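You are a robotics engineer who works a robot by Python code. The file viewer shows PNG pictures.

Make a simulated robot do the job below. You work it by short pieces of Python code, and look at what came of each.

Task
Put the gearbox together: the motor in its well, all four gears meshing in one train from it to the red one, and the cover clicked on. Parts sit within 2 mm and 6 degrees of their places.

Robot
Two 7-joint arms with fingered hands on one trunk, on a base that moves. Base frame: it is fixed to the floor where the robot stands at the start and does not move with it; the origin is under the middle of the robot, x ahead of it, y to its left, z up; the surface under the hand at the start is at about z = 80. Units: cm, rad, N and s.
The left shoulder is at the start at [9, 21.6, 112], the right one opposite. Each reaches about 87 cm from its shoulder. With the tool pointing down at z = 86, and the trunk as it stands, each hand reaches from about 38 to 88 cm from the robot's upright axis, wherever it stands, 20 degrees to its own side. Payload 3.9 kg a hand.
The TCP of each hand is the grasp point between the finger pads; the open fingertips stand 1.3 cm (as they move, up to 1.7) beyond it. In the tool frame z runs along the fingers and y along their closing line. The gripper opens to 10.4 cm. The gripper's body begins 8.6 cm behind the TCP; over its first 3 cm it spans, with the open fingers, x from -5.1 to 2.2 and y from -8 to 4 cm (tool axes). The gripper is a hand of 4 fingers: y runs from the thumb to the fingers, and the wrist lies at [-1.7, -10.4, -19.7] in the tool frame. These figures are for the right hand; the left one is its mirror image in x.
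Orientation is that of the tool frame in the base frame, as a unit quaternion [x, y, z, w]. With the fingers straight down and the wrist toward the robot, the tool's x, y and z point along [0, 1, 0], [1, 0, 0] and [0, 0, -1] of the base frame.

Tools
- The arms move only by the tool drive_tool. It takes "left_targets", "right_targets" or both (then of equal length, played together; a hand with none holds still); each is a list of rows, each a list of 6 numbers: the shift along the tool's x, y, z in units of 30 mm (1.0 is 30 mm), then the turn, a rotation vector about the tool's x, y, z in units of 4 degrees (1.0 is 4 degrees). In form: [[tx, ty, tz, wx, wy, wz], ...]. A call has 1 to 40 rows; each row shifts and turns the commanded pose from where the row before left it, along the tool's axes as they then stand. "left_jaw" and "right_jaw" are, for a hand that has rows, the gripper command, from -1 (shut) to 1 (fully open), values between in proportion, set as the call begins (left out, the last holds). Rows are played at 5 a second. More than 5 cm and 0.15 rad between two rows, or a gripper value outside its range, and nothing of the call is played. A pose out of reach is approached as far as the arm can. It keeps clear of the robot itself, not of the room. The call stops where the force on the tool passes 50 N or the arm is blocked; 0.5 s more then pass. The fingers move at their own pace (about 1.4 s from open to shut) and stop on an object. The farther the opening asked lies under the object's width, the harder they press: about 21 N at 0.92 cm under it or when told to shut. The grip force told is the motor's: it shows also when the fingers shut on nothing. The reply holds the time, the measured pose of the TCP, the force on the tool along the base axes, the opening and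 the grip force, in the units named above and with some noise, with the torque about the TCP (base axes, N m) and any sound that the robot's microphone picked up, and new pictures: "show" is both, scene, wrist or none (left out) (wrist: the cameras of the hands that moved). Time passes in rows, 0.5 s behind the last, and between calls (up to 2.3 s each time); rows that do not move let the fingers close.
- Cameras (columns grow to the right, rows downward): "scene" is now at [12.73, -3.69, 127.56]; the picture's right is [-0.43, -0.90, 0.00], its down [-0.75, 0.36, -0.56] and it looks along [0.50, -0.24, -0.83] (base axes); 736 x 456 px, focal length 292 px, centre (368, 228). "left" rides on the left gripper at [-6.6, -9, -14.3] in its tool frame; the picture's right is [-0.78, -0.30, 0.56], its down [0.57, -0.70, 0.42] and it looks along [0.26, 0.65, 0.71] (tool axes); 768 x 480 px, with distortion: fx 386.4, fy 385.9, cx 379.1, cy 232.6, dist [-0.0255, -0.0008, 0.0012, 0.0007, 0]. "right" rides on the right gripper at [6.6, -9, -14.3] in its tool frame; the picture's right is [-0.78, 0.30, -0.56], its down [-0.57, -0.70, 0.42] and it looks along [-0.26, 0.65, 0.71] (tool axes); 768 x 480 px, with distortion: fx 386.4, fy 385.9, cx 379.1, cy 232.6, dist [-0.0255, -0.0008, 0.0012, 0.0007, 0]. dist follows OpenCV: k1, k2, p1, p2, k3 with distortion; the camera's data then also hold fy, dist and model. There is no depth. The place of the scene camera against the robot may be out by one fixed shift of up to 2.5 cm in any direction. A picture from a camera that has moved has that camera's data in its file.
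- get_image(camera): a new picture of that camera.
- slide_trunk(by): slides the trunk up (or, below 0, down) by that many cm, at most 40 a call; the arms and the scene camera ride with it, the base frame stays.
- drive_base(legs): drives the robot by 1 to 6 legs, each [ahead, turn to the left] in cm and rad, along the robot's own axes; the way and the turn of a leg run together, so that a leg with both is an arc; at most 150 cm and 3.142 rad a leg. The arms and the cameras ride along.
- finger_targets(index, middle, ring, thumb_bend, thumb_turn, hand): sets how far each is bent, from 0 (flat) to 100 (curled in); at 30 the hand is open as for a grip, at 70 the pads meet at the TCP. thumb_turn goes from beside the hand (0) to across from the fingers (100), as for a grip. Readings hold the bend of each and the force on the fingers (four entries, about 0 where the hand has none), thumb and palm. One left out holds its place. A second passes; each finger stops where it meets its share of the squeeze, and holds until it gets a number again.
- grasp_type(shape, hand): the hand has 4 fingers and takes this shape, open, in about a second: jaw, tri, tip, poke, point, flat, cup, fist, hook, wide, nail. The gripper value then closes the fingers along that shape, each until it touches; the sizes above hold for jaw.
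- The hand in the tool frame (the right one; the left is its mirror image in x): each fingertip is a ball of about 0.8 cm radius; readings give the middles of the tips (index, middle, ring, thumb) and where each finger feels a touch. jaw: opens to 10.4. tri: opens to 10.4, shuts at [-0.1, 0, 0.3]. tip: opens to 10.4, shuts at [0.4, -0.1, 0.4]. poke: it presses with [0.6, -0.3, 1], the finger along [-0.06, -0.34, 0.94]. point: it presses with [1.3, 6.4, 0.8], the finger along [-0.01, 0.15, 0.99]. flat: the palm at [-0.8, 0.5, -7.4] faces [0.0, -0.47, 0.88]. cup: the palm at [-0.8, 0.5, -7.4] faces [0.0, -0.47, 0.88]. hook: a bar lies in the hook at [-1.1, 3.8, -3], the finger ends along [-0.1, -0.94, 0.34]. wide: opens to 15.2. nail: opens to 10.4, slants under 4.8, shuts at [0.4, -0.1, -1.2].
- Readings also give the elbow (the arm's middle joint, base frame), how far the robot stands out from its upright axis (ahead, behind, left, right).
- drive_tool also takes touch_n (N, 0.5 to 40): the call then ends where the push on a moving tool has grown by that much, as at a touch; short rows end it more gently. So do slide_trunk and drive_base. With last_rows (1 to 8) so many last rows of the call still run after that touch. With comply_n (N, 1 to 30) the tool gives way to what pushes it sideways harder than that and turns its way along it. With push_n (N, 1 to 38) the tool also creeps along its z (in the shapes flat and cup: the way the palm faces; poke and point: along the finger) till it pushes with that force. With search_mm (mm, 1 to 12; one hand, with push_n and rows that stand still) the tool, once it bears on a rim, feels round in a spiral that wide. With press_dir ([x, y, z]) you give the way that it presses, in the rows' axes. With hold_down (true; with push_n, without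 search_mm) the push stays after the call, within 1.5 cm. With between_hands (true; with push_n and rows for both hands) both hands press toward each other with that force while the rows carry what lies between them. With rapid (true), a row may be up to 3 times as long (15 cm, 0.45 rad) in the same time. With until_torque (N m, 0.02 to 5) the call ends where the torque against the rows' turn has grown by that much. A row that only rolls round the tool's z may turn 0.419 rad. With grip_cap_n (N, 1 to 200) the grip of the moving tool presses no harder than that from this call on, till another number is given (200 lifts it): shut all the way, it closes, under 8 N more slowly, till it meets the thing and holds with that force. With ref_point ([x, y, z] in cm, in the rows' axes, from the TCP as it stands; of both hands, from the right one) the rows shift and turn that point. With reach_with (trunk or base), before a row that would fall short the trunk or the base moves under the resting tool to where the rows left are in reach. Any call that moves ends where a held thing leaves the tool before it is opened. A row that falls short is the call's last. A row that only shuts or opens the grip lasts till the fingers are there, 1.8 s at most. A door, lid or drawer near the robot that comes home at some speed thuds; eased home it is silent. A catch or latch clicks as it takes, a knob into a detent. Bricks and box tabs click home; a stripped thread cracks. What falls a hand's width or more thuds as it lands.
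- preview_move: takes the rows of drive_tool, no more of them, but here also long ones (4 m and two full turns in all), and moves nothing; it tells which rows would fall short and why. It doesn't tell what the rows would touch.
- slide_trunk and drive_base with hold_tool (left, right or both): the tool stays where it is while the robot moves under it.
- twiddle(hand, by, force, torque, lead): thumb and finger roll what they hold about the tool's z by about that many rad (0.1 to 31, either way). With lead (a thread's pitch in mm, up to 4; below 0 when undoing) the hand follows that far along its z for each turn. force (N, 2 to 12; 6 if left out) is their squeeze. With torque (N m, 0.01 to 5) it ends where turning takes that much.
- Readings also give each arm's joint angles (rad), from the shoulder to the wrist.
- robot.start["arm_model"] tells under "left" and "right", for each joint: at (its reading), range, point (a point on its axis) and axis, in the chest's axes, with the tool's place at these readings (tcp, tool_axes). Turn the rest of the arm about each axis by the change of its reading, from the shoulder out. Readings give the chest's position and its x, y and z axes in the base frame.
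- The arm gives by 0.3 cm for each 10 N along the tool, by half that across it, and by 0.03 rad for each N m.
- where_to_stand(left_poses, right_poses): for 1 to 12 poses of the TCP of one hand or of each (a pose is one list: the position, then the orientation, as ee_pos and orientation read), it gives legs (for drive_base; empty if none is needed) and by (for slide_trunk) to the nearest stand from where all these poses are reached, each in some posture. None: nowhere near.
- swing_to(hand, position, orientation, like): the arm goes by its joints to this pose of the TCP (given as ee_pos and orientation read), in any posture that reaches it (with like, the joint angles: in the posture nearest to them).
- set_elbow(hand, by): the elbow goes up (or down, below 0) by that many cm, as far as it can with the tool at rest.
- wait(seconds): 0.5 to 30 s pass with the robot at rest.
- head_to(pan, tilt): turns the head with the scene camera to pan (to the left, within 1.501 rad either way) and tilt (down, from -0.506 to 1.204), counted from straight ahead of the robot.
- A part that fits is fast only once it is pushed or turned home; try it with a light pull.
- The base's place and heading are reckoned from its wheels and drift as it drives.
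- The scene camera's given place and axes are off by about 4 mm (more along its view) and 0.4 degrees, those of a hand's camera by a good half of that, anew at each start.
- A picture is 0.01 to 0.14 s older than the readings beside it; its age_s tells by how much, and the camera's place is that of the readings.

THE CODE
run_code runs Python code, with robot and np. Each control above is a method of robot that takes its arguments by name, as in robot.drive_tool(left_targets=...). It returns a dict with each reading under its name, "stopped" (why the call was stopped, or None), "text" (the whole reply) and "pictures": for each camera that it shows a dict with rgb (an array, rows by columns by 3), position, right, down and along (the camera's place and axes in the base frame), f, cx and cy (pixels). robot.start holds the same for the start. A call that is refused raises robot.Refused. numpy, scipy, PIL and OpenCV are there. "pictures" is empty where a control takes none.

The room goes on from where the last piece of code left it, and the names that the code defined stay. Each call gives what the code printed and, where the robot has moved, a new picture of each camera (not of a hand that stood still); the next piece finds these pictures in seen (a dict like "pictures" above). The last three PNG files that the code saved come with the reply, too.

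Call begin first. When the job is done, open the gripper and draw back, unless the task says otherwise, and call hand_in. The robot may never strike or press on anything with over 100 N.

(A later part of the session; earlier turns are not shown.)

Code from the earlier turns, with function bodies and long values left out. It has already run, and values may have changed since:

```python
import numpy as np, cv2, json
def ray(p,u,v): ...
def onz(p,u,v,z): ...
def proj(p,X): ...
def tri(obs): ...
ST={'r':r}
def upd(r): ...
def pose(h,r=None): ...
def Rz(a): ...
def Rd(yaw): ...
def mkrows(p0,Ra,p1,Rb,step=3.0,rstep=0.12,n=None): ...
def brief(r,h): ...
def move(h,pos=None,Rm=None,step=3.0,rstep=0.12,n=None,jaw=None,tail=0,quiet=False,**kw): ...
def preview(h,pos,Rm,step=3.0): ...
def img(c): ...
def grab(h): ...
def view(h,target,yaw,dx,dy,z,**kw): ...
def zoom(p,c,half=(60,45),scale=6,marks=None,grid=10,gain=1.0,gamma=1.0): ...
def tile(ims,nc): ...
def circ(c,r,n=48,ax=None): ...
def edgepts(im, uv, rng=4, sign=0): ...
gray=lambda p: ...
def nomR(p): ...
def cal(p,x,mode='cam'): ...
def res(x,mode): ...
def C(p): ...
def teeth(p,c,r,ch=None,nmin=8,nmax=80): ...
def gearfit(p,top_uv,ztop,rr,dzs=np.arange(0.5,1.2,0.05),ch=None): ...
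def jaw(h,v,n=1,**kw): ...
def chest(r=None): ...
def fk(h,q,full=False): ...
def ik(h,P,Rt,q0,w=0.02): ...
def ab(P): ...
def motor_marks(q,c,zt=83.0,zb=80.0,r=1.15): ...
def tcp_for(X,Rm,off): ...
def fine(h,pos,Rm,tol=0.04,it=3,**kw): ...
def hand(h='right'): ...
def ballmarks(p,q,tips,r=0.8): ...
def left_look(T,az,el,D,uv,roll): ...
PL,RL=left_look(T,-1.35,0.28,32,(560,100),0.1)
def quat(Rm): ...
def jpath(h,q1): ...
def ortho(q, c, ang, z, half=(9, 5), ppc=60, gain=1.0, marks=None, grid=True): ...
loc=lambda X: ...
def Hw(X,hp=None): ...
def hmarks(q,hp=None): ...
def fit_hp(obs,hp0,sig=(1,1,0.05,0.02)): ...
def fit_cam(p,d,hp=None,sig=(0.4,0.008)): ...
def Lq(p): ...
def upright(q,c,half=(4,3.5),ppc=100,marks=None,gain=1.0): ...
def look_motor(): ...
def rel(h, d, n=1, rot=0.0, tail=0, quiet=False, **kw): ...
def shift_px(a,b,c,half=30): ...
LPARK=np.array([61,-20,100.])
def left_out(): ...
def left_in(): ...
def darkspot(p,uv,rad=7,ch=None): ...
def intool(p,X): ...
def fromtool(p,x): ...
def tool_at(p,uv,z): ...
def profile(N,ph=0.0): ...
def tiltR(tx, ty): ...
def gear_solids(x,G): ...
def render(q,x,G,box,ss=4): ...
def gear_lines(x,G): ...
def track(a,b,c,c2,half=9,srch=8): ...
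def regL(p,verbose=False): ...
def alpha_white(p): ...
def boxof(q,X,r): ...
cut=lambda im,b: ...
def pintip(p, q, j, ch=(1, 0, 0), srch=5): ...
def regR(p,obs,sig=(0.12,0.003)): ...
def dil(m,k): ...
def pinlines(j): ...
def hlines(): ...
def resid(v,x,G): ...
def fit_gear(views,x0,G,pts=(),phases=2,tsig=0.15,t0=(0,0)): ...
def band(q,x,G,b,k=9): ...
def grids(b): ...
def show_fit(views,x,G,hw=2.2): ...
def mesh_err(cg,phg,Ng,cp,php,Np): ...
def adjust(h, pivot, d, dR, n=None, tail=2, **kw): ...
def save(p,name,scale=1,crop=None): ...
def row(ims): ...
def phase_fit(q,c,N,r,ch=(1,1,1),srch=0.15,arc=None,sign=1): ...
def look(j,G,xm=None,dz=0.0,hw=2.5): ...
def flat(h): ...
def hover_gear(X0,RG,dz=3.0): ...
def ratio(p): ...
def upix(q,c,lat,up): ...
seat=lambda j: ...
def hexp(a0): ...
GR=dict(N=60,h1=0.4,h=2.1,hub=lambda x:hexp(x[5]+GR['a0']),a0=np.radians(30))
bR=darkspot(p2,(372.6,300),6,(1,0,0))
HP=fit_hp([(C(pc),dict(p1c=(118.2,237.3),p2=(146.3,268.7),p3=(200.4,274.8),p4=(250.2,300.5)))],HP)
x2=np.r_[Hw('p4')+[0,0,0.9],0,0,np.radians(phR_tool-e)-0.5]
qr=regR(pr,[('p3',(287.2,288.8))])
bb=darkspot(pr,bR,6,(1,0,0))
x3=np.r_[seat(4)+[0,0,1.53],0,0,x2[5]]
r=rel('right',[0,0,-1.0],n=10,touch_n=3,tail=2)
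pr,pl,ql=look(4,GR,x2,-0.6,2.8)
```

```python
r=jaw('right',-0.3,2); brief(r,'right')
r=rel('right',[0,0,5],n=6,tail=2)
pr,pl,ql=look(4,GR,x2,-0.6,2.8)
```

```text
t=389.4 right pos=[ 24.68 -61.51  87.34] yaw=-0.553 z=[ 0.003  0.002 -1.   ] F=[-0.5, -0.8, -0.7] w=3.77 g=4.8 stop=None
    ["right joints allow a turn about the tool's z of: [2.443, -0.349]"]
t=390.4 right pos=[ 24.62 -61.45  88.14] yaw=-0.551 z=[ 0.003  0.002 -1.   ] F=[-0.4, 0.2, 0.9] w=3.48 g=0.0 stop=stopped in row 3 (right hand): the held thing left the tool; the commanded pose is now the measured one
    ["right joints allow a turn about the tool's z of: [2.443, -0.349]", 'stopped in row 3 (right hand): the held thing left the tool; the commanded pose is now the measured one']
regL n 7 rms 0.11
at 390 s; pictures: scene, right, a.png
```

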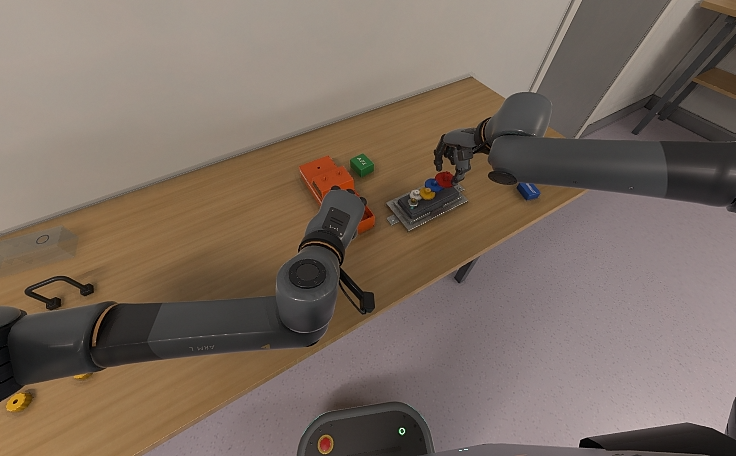

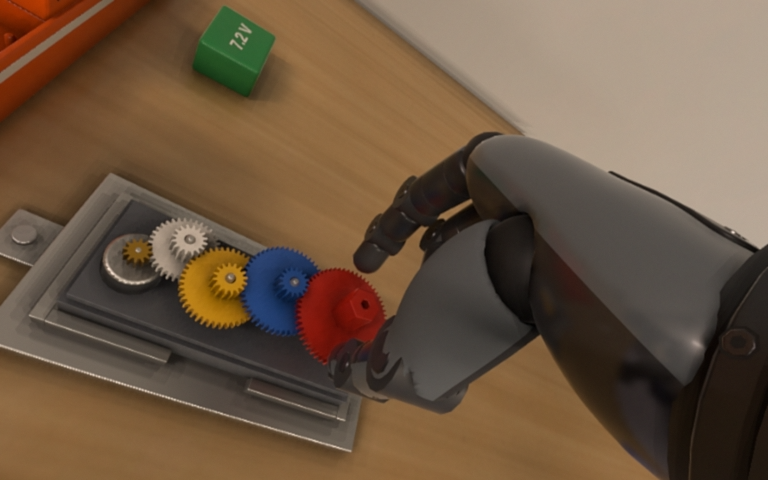

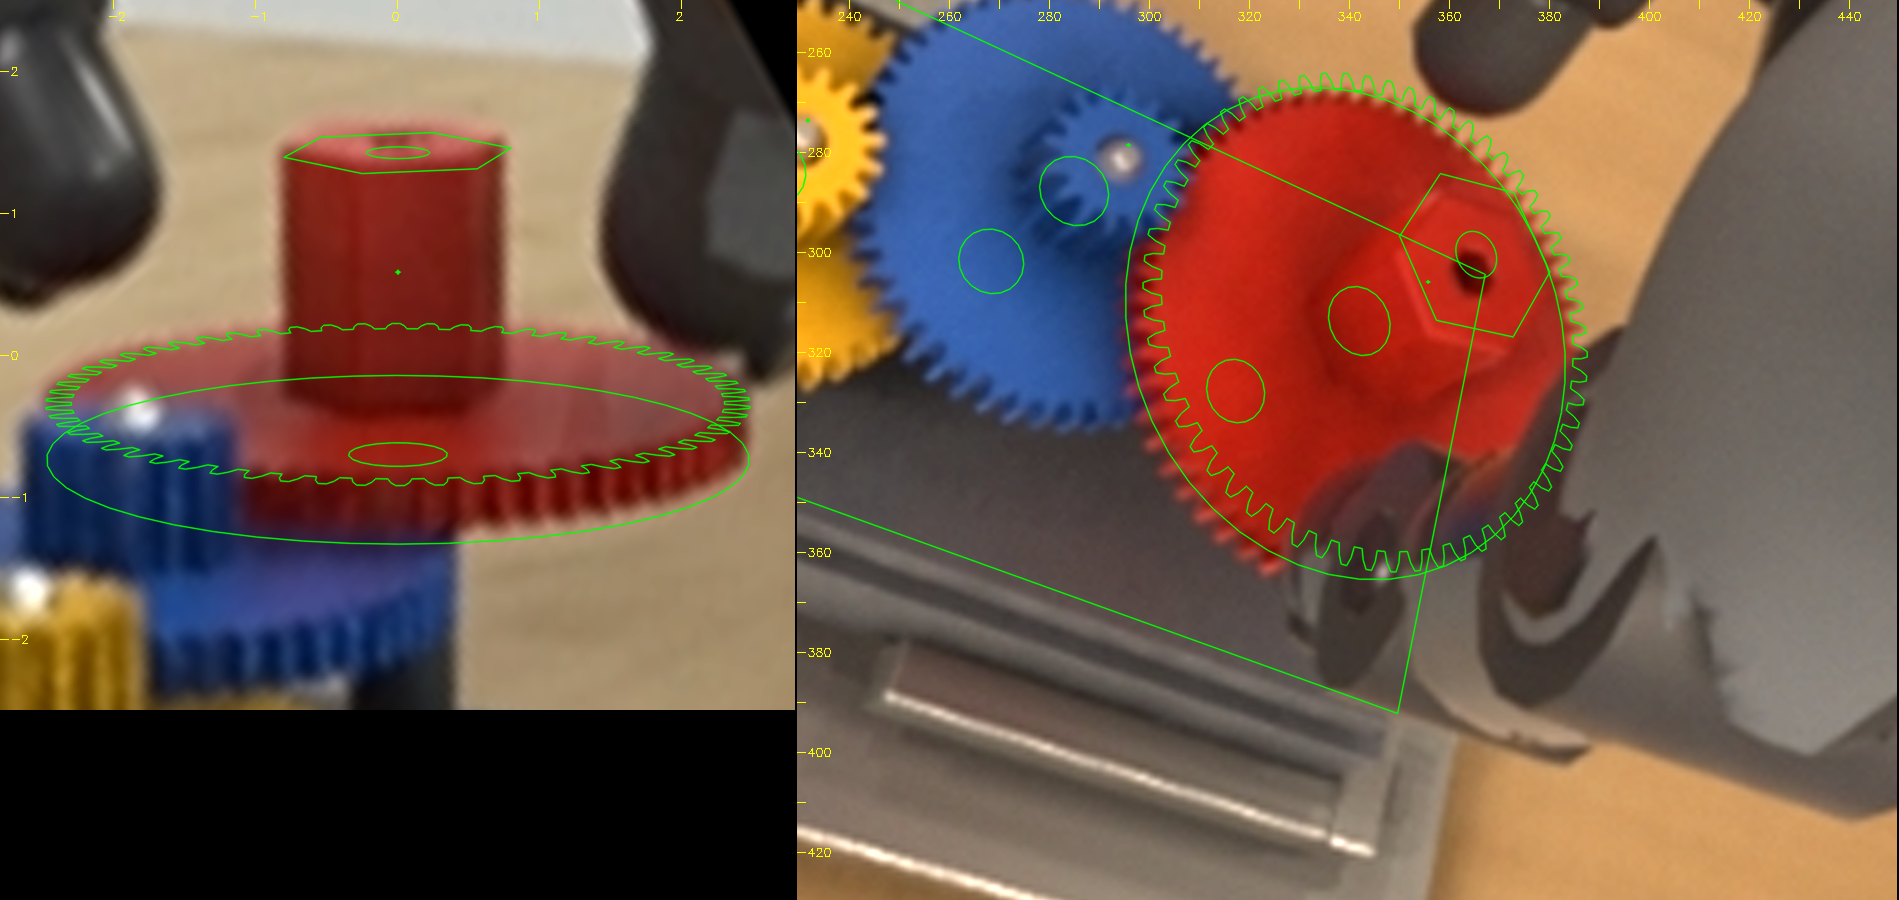

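```python
r=rel('right',[0,0,6],n=6,tail=1)
p=view('right',HP,-0.5,8,0,95)
pl=grab('left');ql=regL(pl)
a=upright(ql,Hw([0,0,2.0]),(8.5,4.5),110,[],1.2)
save(a,'a.png')
c=proj(C(p),[Hw([0,0,2.0])])[0]
print(c)
save(zoom(p,c,(190,120),5,[proj(C(p),l) for l in hlines()],gain=1.3),'b.png')
```

```text
t=391.9 right pos=[ 24.75 -61.7   94.05] yaw=-0.553 z=[ 0.003  0.002 -1.   ] F=[-0.6, 0.0, -0.2] w=3.53 g=0.0 stop=None
    ["right joints allow a turn about the tool's z of: [2.443, -3.316]"]
t=393.0 right pos=[ 22.52 -64.03  95.03] yaw=-0.500 z=[ 0.002  0.001 -1.   ] F=[-0.2, -0.1, 0.0] w=3.53 g=0.0 stop=None
    ["right joints allow a turn about the tool's z of: [2.618, -3.142]"]
regL n 7 rms 0.17 
180.35969100655544
Traceback (most recent call last):
  File "code93", line 8, in <module>
    save(zoom(p,c,(190,120),5,[proj(C(p),l) for l in hlines()],gain=1.3),'b.png')
         ~~~~^^^^^^^^^^^^^^^^^^^^^^^^^^^^^^^^^^^^^^^^^^^^^^^^^^^^^^^^^^^
  File "code8", line 3, in zoom
    x0=int(round(c[0]-half[0]));y0=int(round(c[1]-half[1]))
                 ~^^^
IndexError: invalid index to scalar variable.
at 393 s; pictures: scene, right, a.png
```

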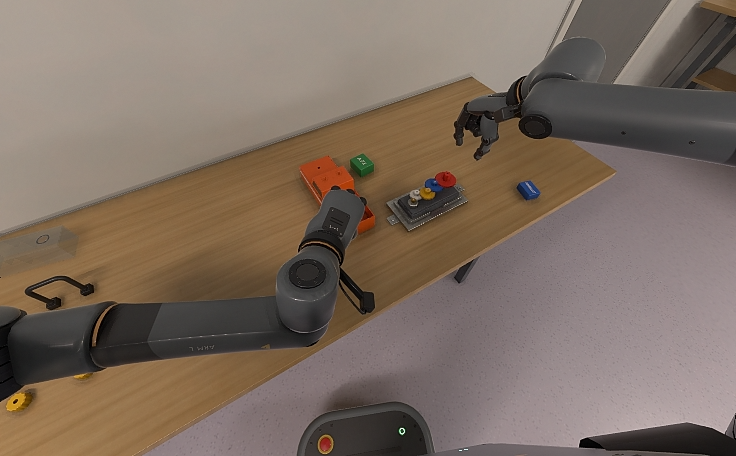

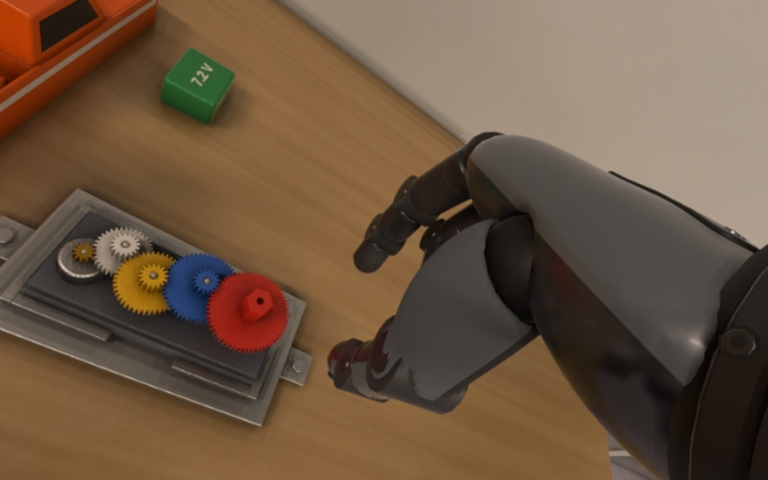

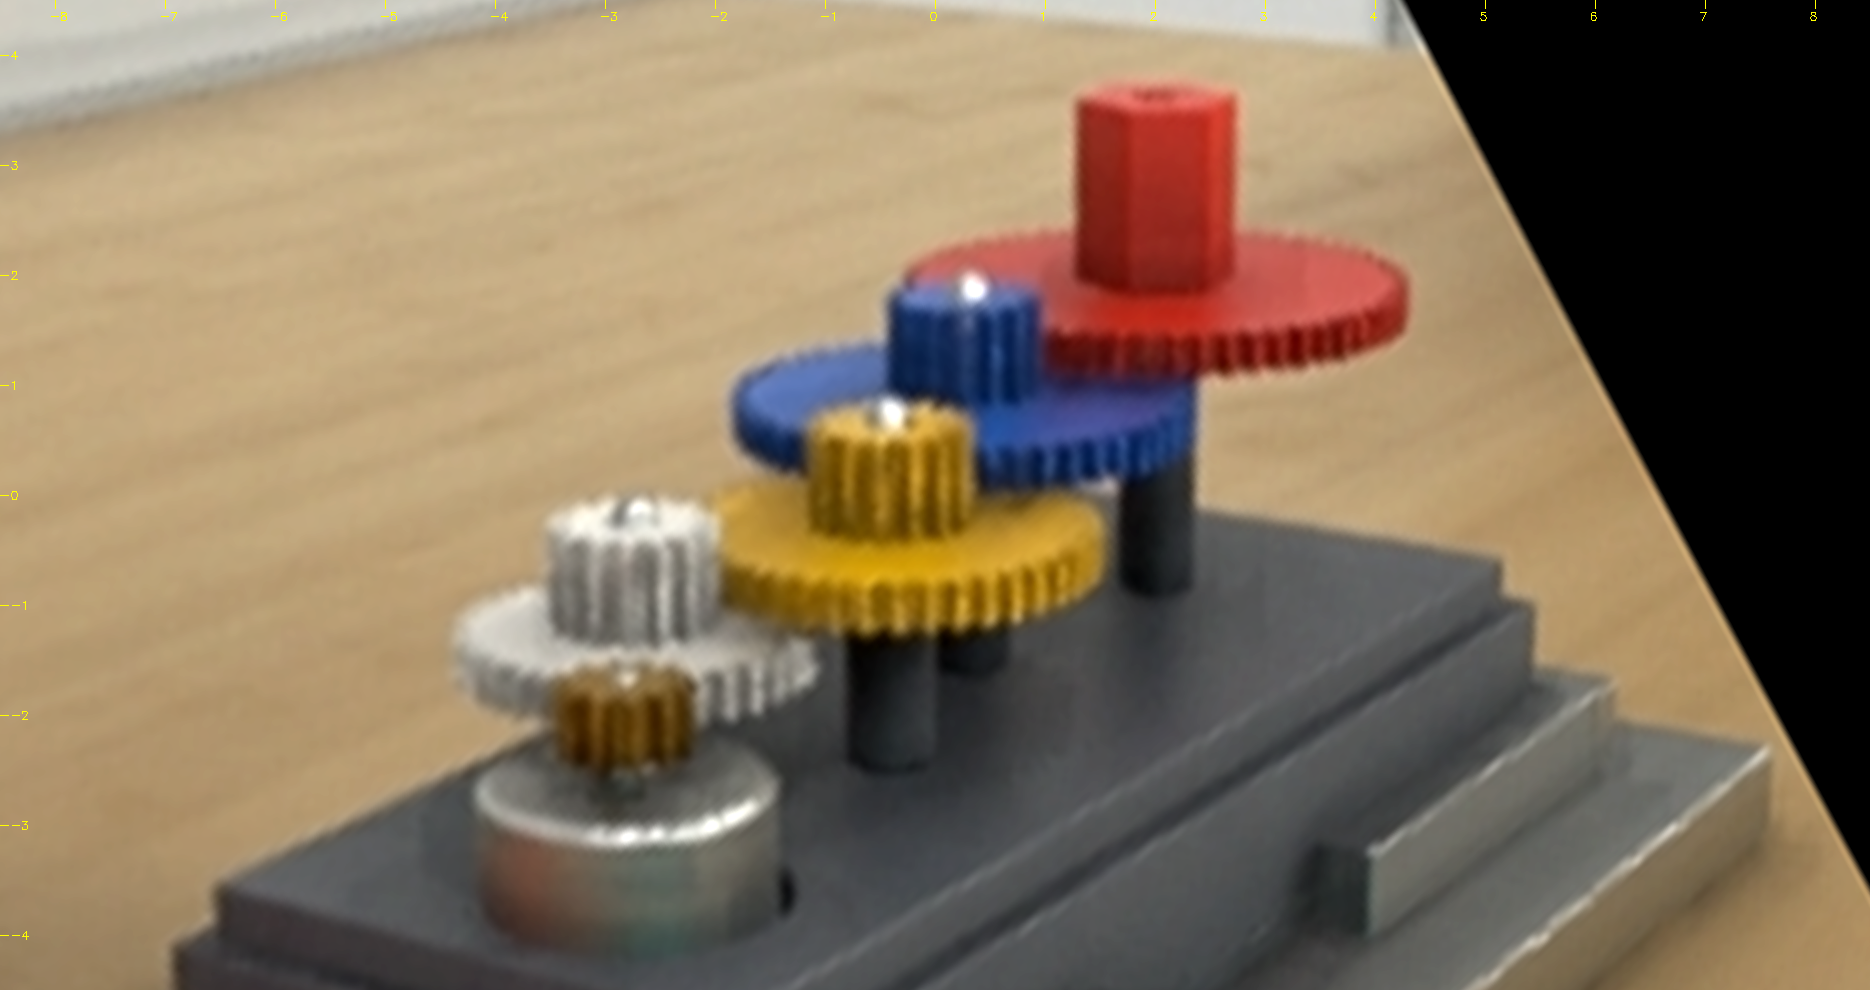

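```python
c=np.array(proj(C(p),Hw([0,0,2.0]))).ravel()
print(c)
save(zoom(p,c,(160,110),6,[],gain=1.3),'b.png')
print(LPARK,PL,RL)
```

```text
[180.36  282.768]
[ 61. -20. 100.] [ 34.335 -36.226  91.581] [[ 0.859  0.108  0.501]
 [ 0.356 -0.828 -0.432]
 [ 0.368  0.55  -0.75 ]]
at 393 s; pictures: b.png
```

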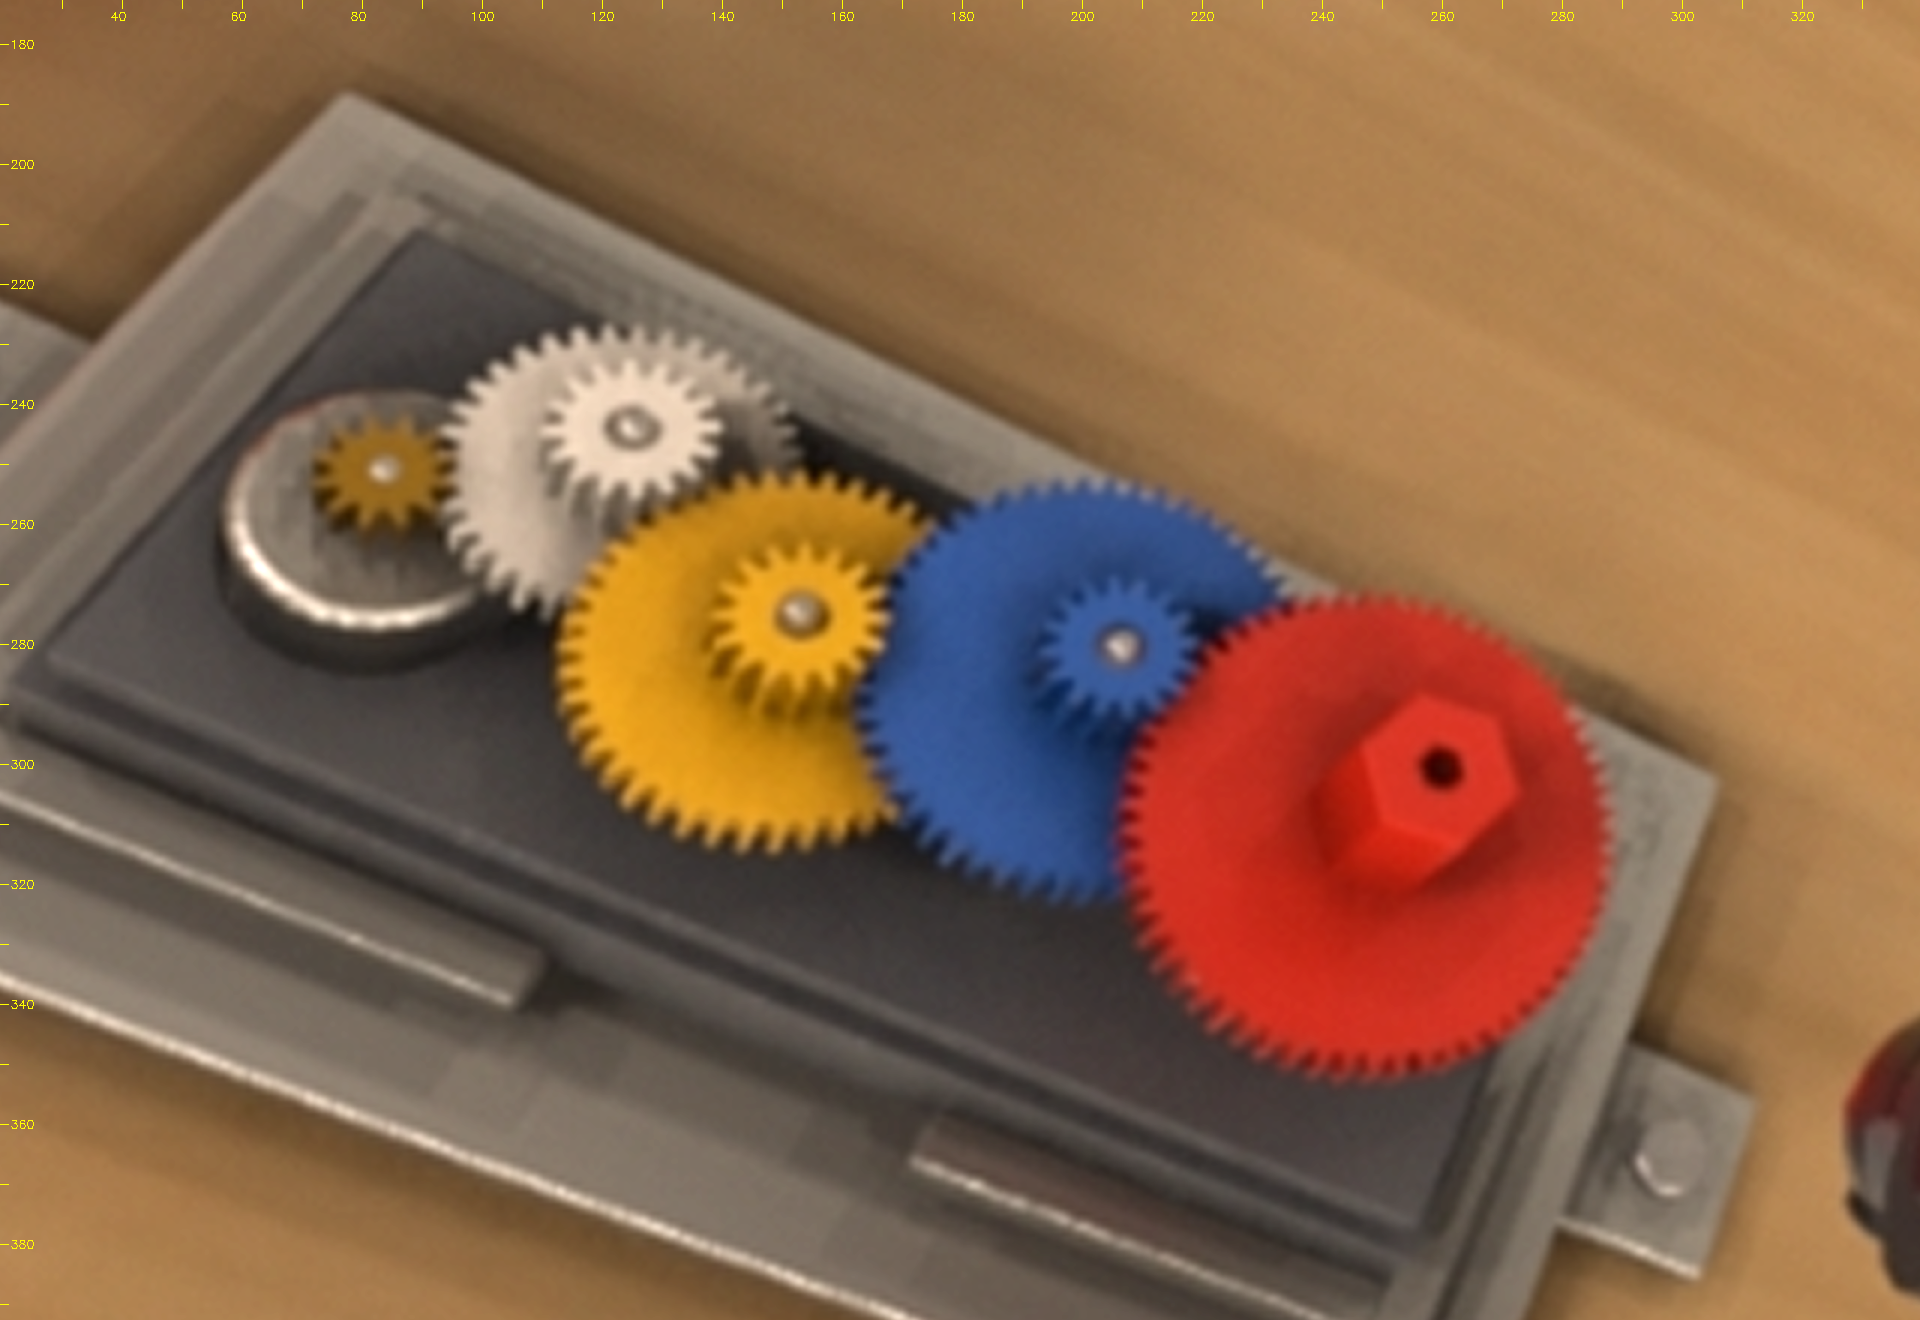

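```python
REF_R=p; REF_L=pl; REF_QL=ql; REF_HP=HP.copy()
left_out()
move('left',LPARK+[-3,0,10],RL)
move('right',[27,-50,102],Rd(-0.6))
r=upd(robot.grasp_type(shape='jaw',hand='right'))
r=upd(robot.drive_base(legs=[[0,1.12]]))
print(r['stopped'],r['robot x, y, heading'],r['right_ee_pos'],r['left_ee_pos'],r['stands out'])
r=upd(robot.head_to(pan=-0.2,tilt=0.8))
```

```text
t=396.8 left pos=[ 61.35 -19.79  99.71] yaw=-1.435 z=[ 0.501 -0.433 -0.749] F=[0.3, -0.7, 1.4] w=0.0 g=0.0 stop=None
    ["left joints allow a turn about the tool's z of: [0.0, -2.269]"]
[0.353, 1.838, -0.819, 2.07, -0.99, -0.305, 2.264] [43.39, 28.09, 123.58]
t=398.1 left pos=[ 57.92 -20.12 110.15] yaw=-1.441 z=[ 0.498 -0.433 -0.751] F=[-0.1, 1.3, -1.0] w=0.0 g=0.1 stop=None
    ["left joints allow a turn about the tool's z of: [0.0, -2.094]"]
t=399.9 right pos=[ 26.79 -49.95 102.  ] yaw=-0.594 z=[-0.006 -0.001 -1.   ] F=[-0.4, 0.0, -0.1] w=3.56 g=0.1 stop=None
    ["right joints allow a turn about the tool's z of: [2.618, -3.84]"]
None [0.07, 0.39, 0.303] [56.87, 0.96, 102.04] [44.47, 42.25, 110.09] [62.5, 24.0, 55.1, 54.2]
at 405 s; pictures: scene, right, left
```

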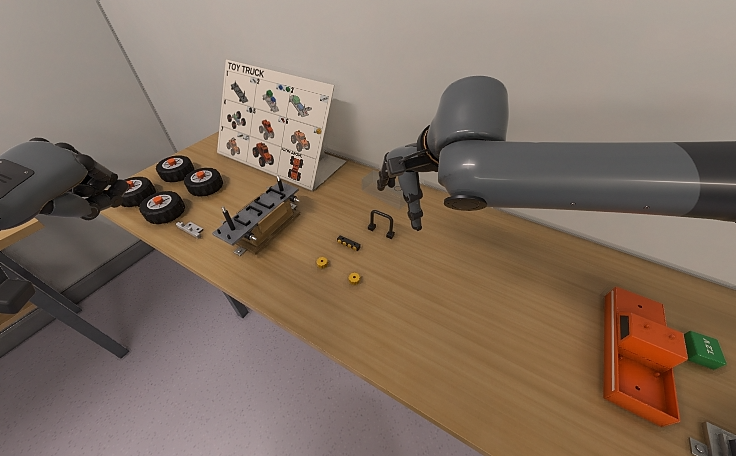

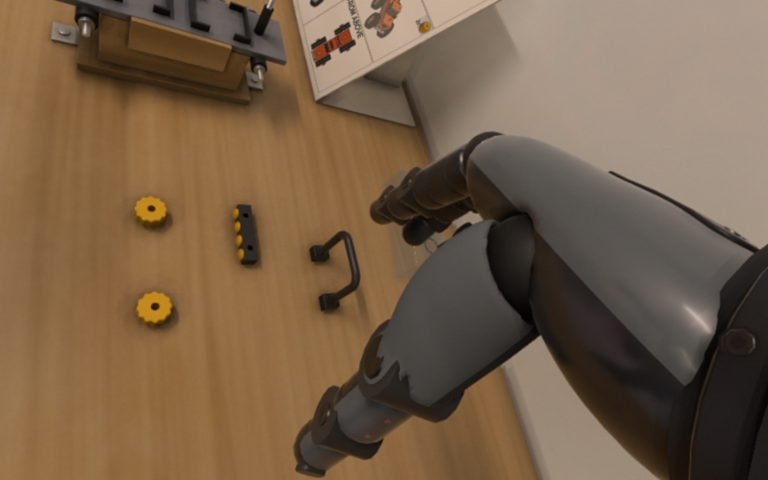

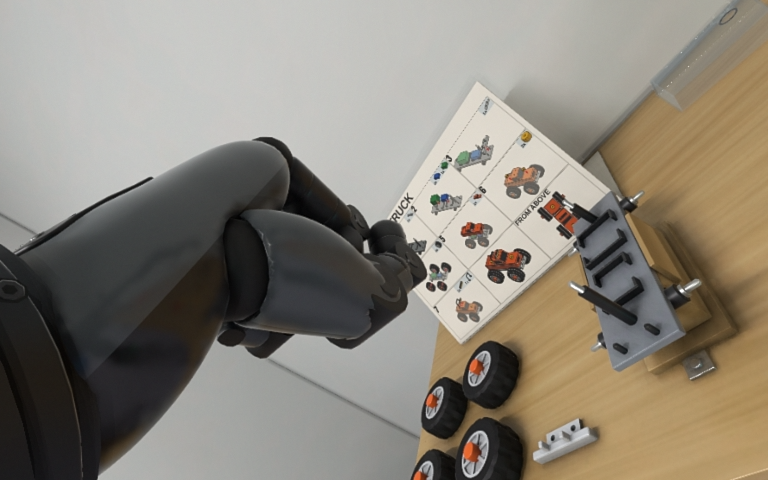

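```python
for yaw in (-0.41,-0.2):
    ps=[list(P)+list(quat(Rd(yaw))) for P in ([84,3,84],[84,3,97])]
    r=robot.where_to_stand(right_poses=ps);print(r['text'])
print(ST['r']['chest position'],ST['r']['right_joint angles'],ST['r']['right_elbow'])
preview('right',np.array([84,3,97.]),Rd(-0.41))
preview('right',np.array([84,3,84.]),Rd(-0.41))
```

```text
legs: [[15.0, 0.0]]
by: 0.0
legs: [[15.0, 0.0]]
by: 0.0
[0.03, 0.0, 117.28] [1.276, 1.468, -1.239, 2.318, 1.077, -1.079, 1.119] [35.52, -38.16, 123.23]
every row is in reach
right fingertips at the last pose, as now bent (base frame): [[89.7, 1.8, 96.7], [89.0, -0.4, 96.6], [88.1, -2.7, 96.9], [78.5, 5.3, 96.9]]
right hand would fall short: row 11 (row 11: the arm is stretched; short by 0.6 cm and 0.017 rad; the last pose is in reach with the trunk moved by -5.0 cm; with reach_with the robot looks for a place from which the rows are in reach)
right fingertips at the last pose, as now bent (base frame): [[89.8, 1.8, 83.8], [89.0, -0.4, 83.7], [88.2, -2.7, 84.0], [78.6, 5.3, 83.9]]
at 405 s; pictures: scene
```

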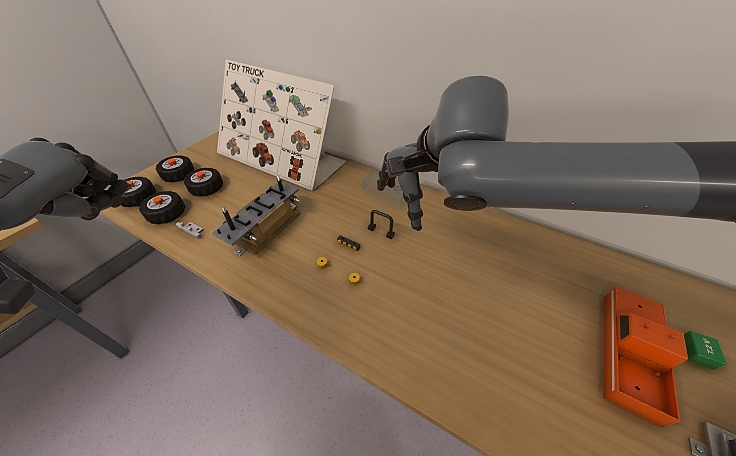

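```python
r=upd(robot.drive_base(legs=[[6,0]]))
print(r['stopped'],r['robot x, y, heading'],r['right_ee_pos'])
CV=np.array([84,3,85.])
v1=view('right',CV,-0.41,9,3,97)
v2=view('right',CV,-0.41,14,0,95)
save(row([v1['rgb'],v2['rgb']]),'a.png')
```

```text
None [5.73, 1.43, 0.301] [62.32, 2.56, 102.08]
t=409.3 right pos=[77.75 -4.07 97.07] yaw=-0.413 z=[ 0.001 -0.002 -1.   ] F=[0.5, -0.4, -0.1] w=10.28 g=0.1 stop=None
    ["right joints allow a turn about the tool's z of: [1.571, -2.443]"]
t=410.5 right pos=[78.45 -9.82 94.9 ] yaw=-0.413 z=[ 0.004 -0.002 -1.   ] F=[0.1, -0.2, 0.1] w=10.28 g=0.1 stop=None
    ["right joints allow a turn about the tool's z of: [1.745, -2.443]"]
at 411 s; pictures: scene, right, left, a.png
```

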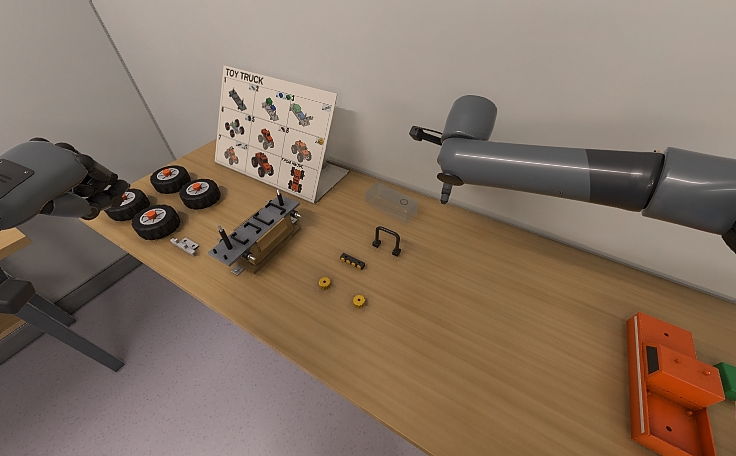

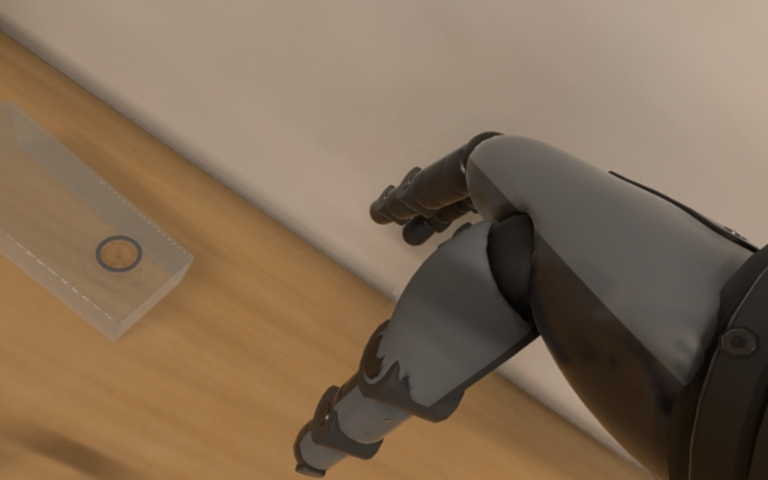

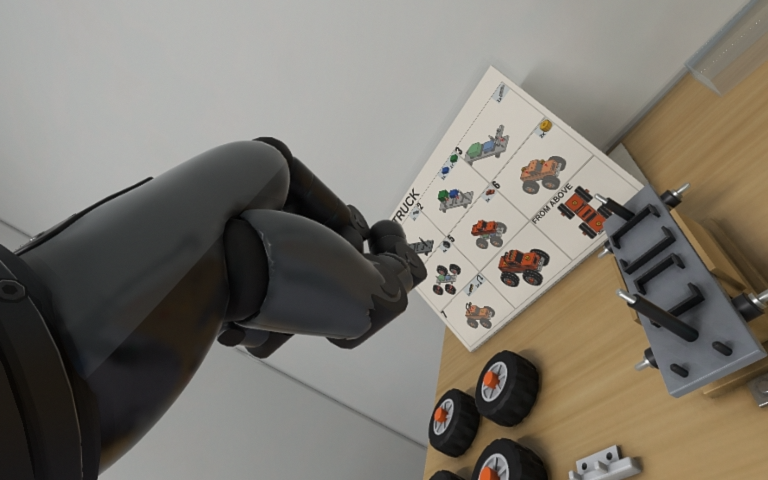

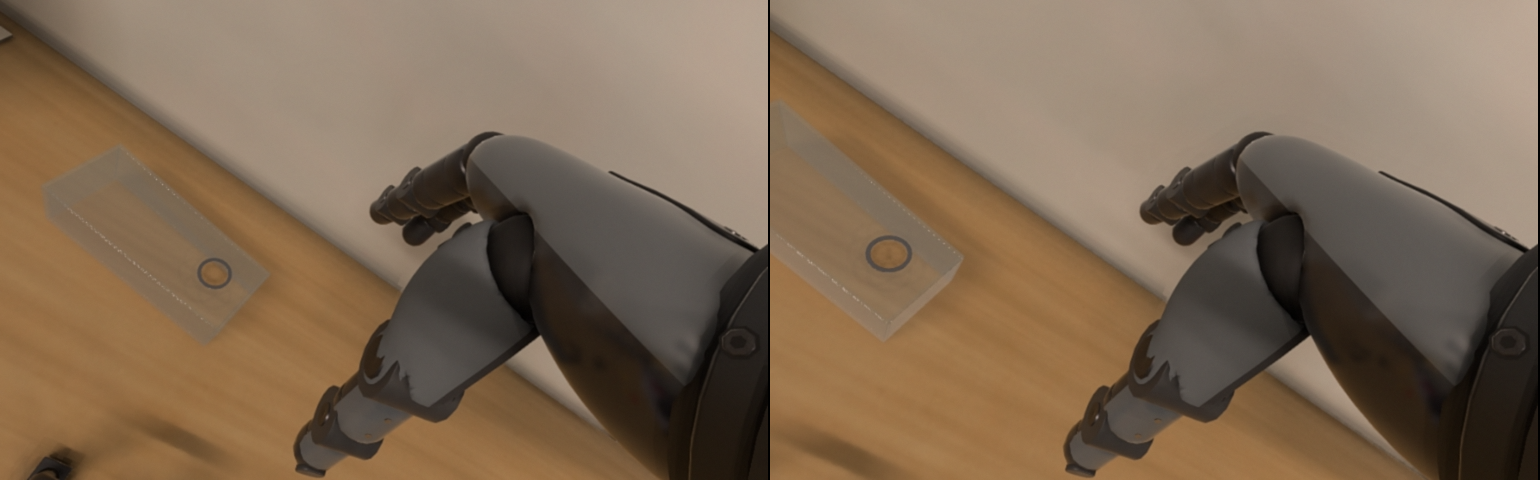

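```python
v3=view('right',CV,-0.41,6,1,93.5,jaw=0.3)
v4=view('right',CV,-0.41,9,10,95)
def enh(p,c,half,scale,marks=None,lo=2,hi=98):
    q=dict(p);im=p['rgb'].astype(float)
    x0=max(0,int(c[0]-half[0]));y0=max(0,int(c[1]-half[1]))
    sub=im[y0:int(c[1]+half[1]),x0:int(c[0]+half[0])].reshape(-1,3)
    l=np.percentile(sub,lo,axis=0);h=np.percentile(sub,hi,axis=0)
    q['rgb']=np.clip((im-l)/(h-l)*235+10,0,255).astype(np.uint8)
    return zoom(q,c,half,scale,marks)
for nm,v in (('a',v1),('b',v3),('c',v4)):
    c=proj(C(v),[84,3,83]);print(c)
    save(enh(v,c,(160,130),6),nm+'.png')
```

```text
t=412.2 right pos=[80.7  -2.18 93.53] yaw=-0.406 z=[-0.005  0.004 -1.   ] F=[0.5, -0.8, 0.0] w=6.8 g=0.0 stop=None
    ["right joints allow a turn about the tool's z of: [1.222, -2.094]"]
t=413.7 right pos=[71.15 -1.19 94.87] yaw=-0.406 z=[-0.002  0.003 -1.   ] F=[-0.1, 0.6, -0.2] w=6.75 g=0.1 stop=None
    ["right joints allow a turn about the tool's z of: [1.396, -4.189]"]
[176.961 263.277]
[211.109 290.152]
[242.103 184.63 ]
at 414 s; pictures: scene, right, a.png, b.png, c.png
```

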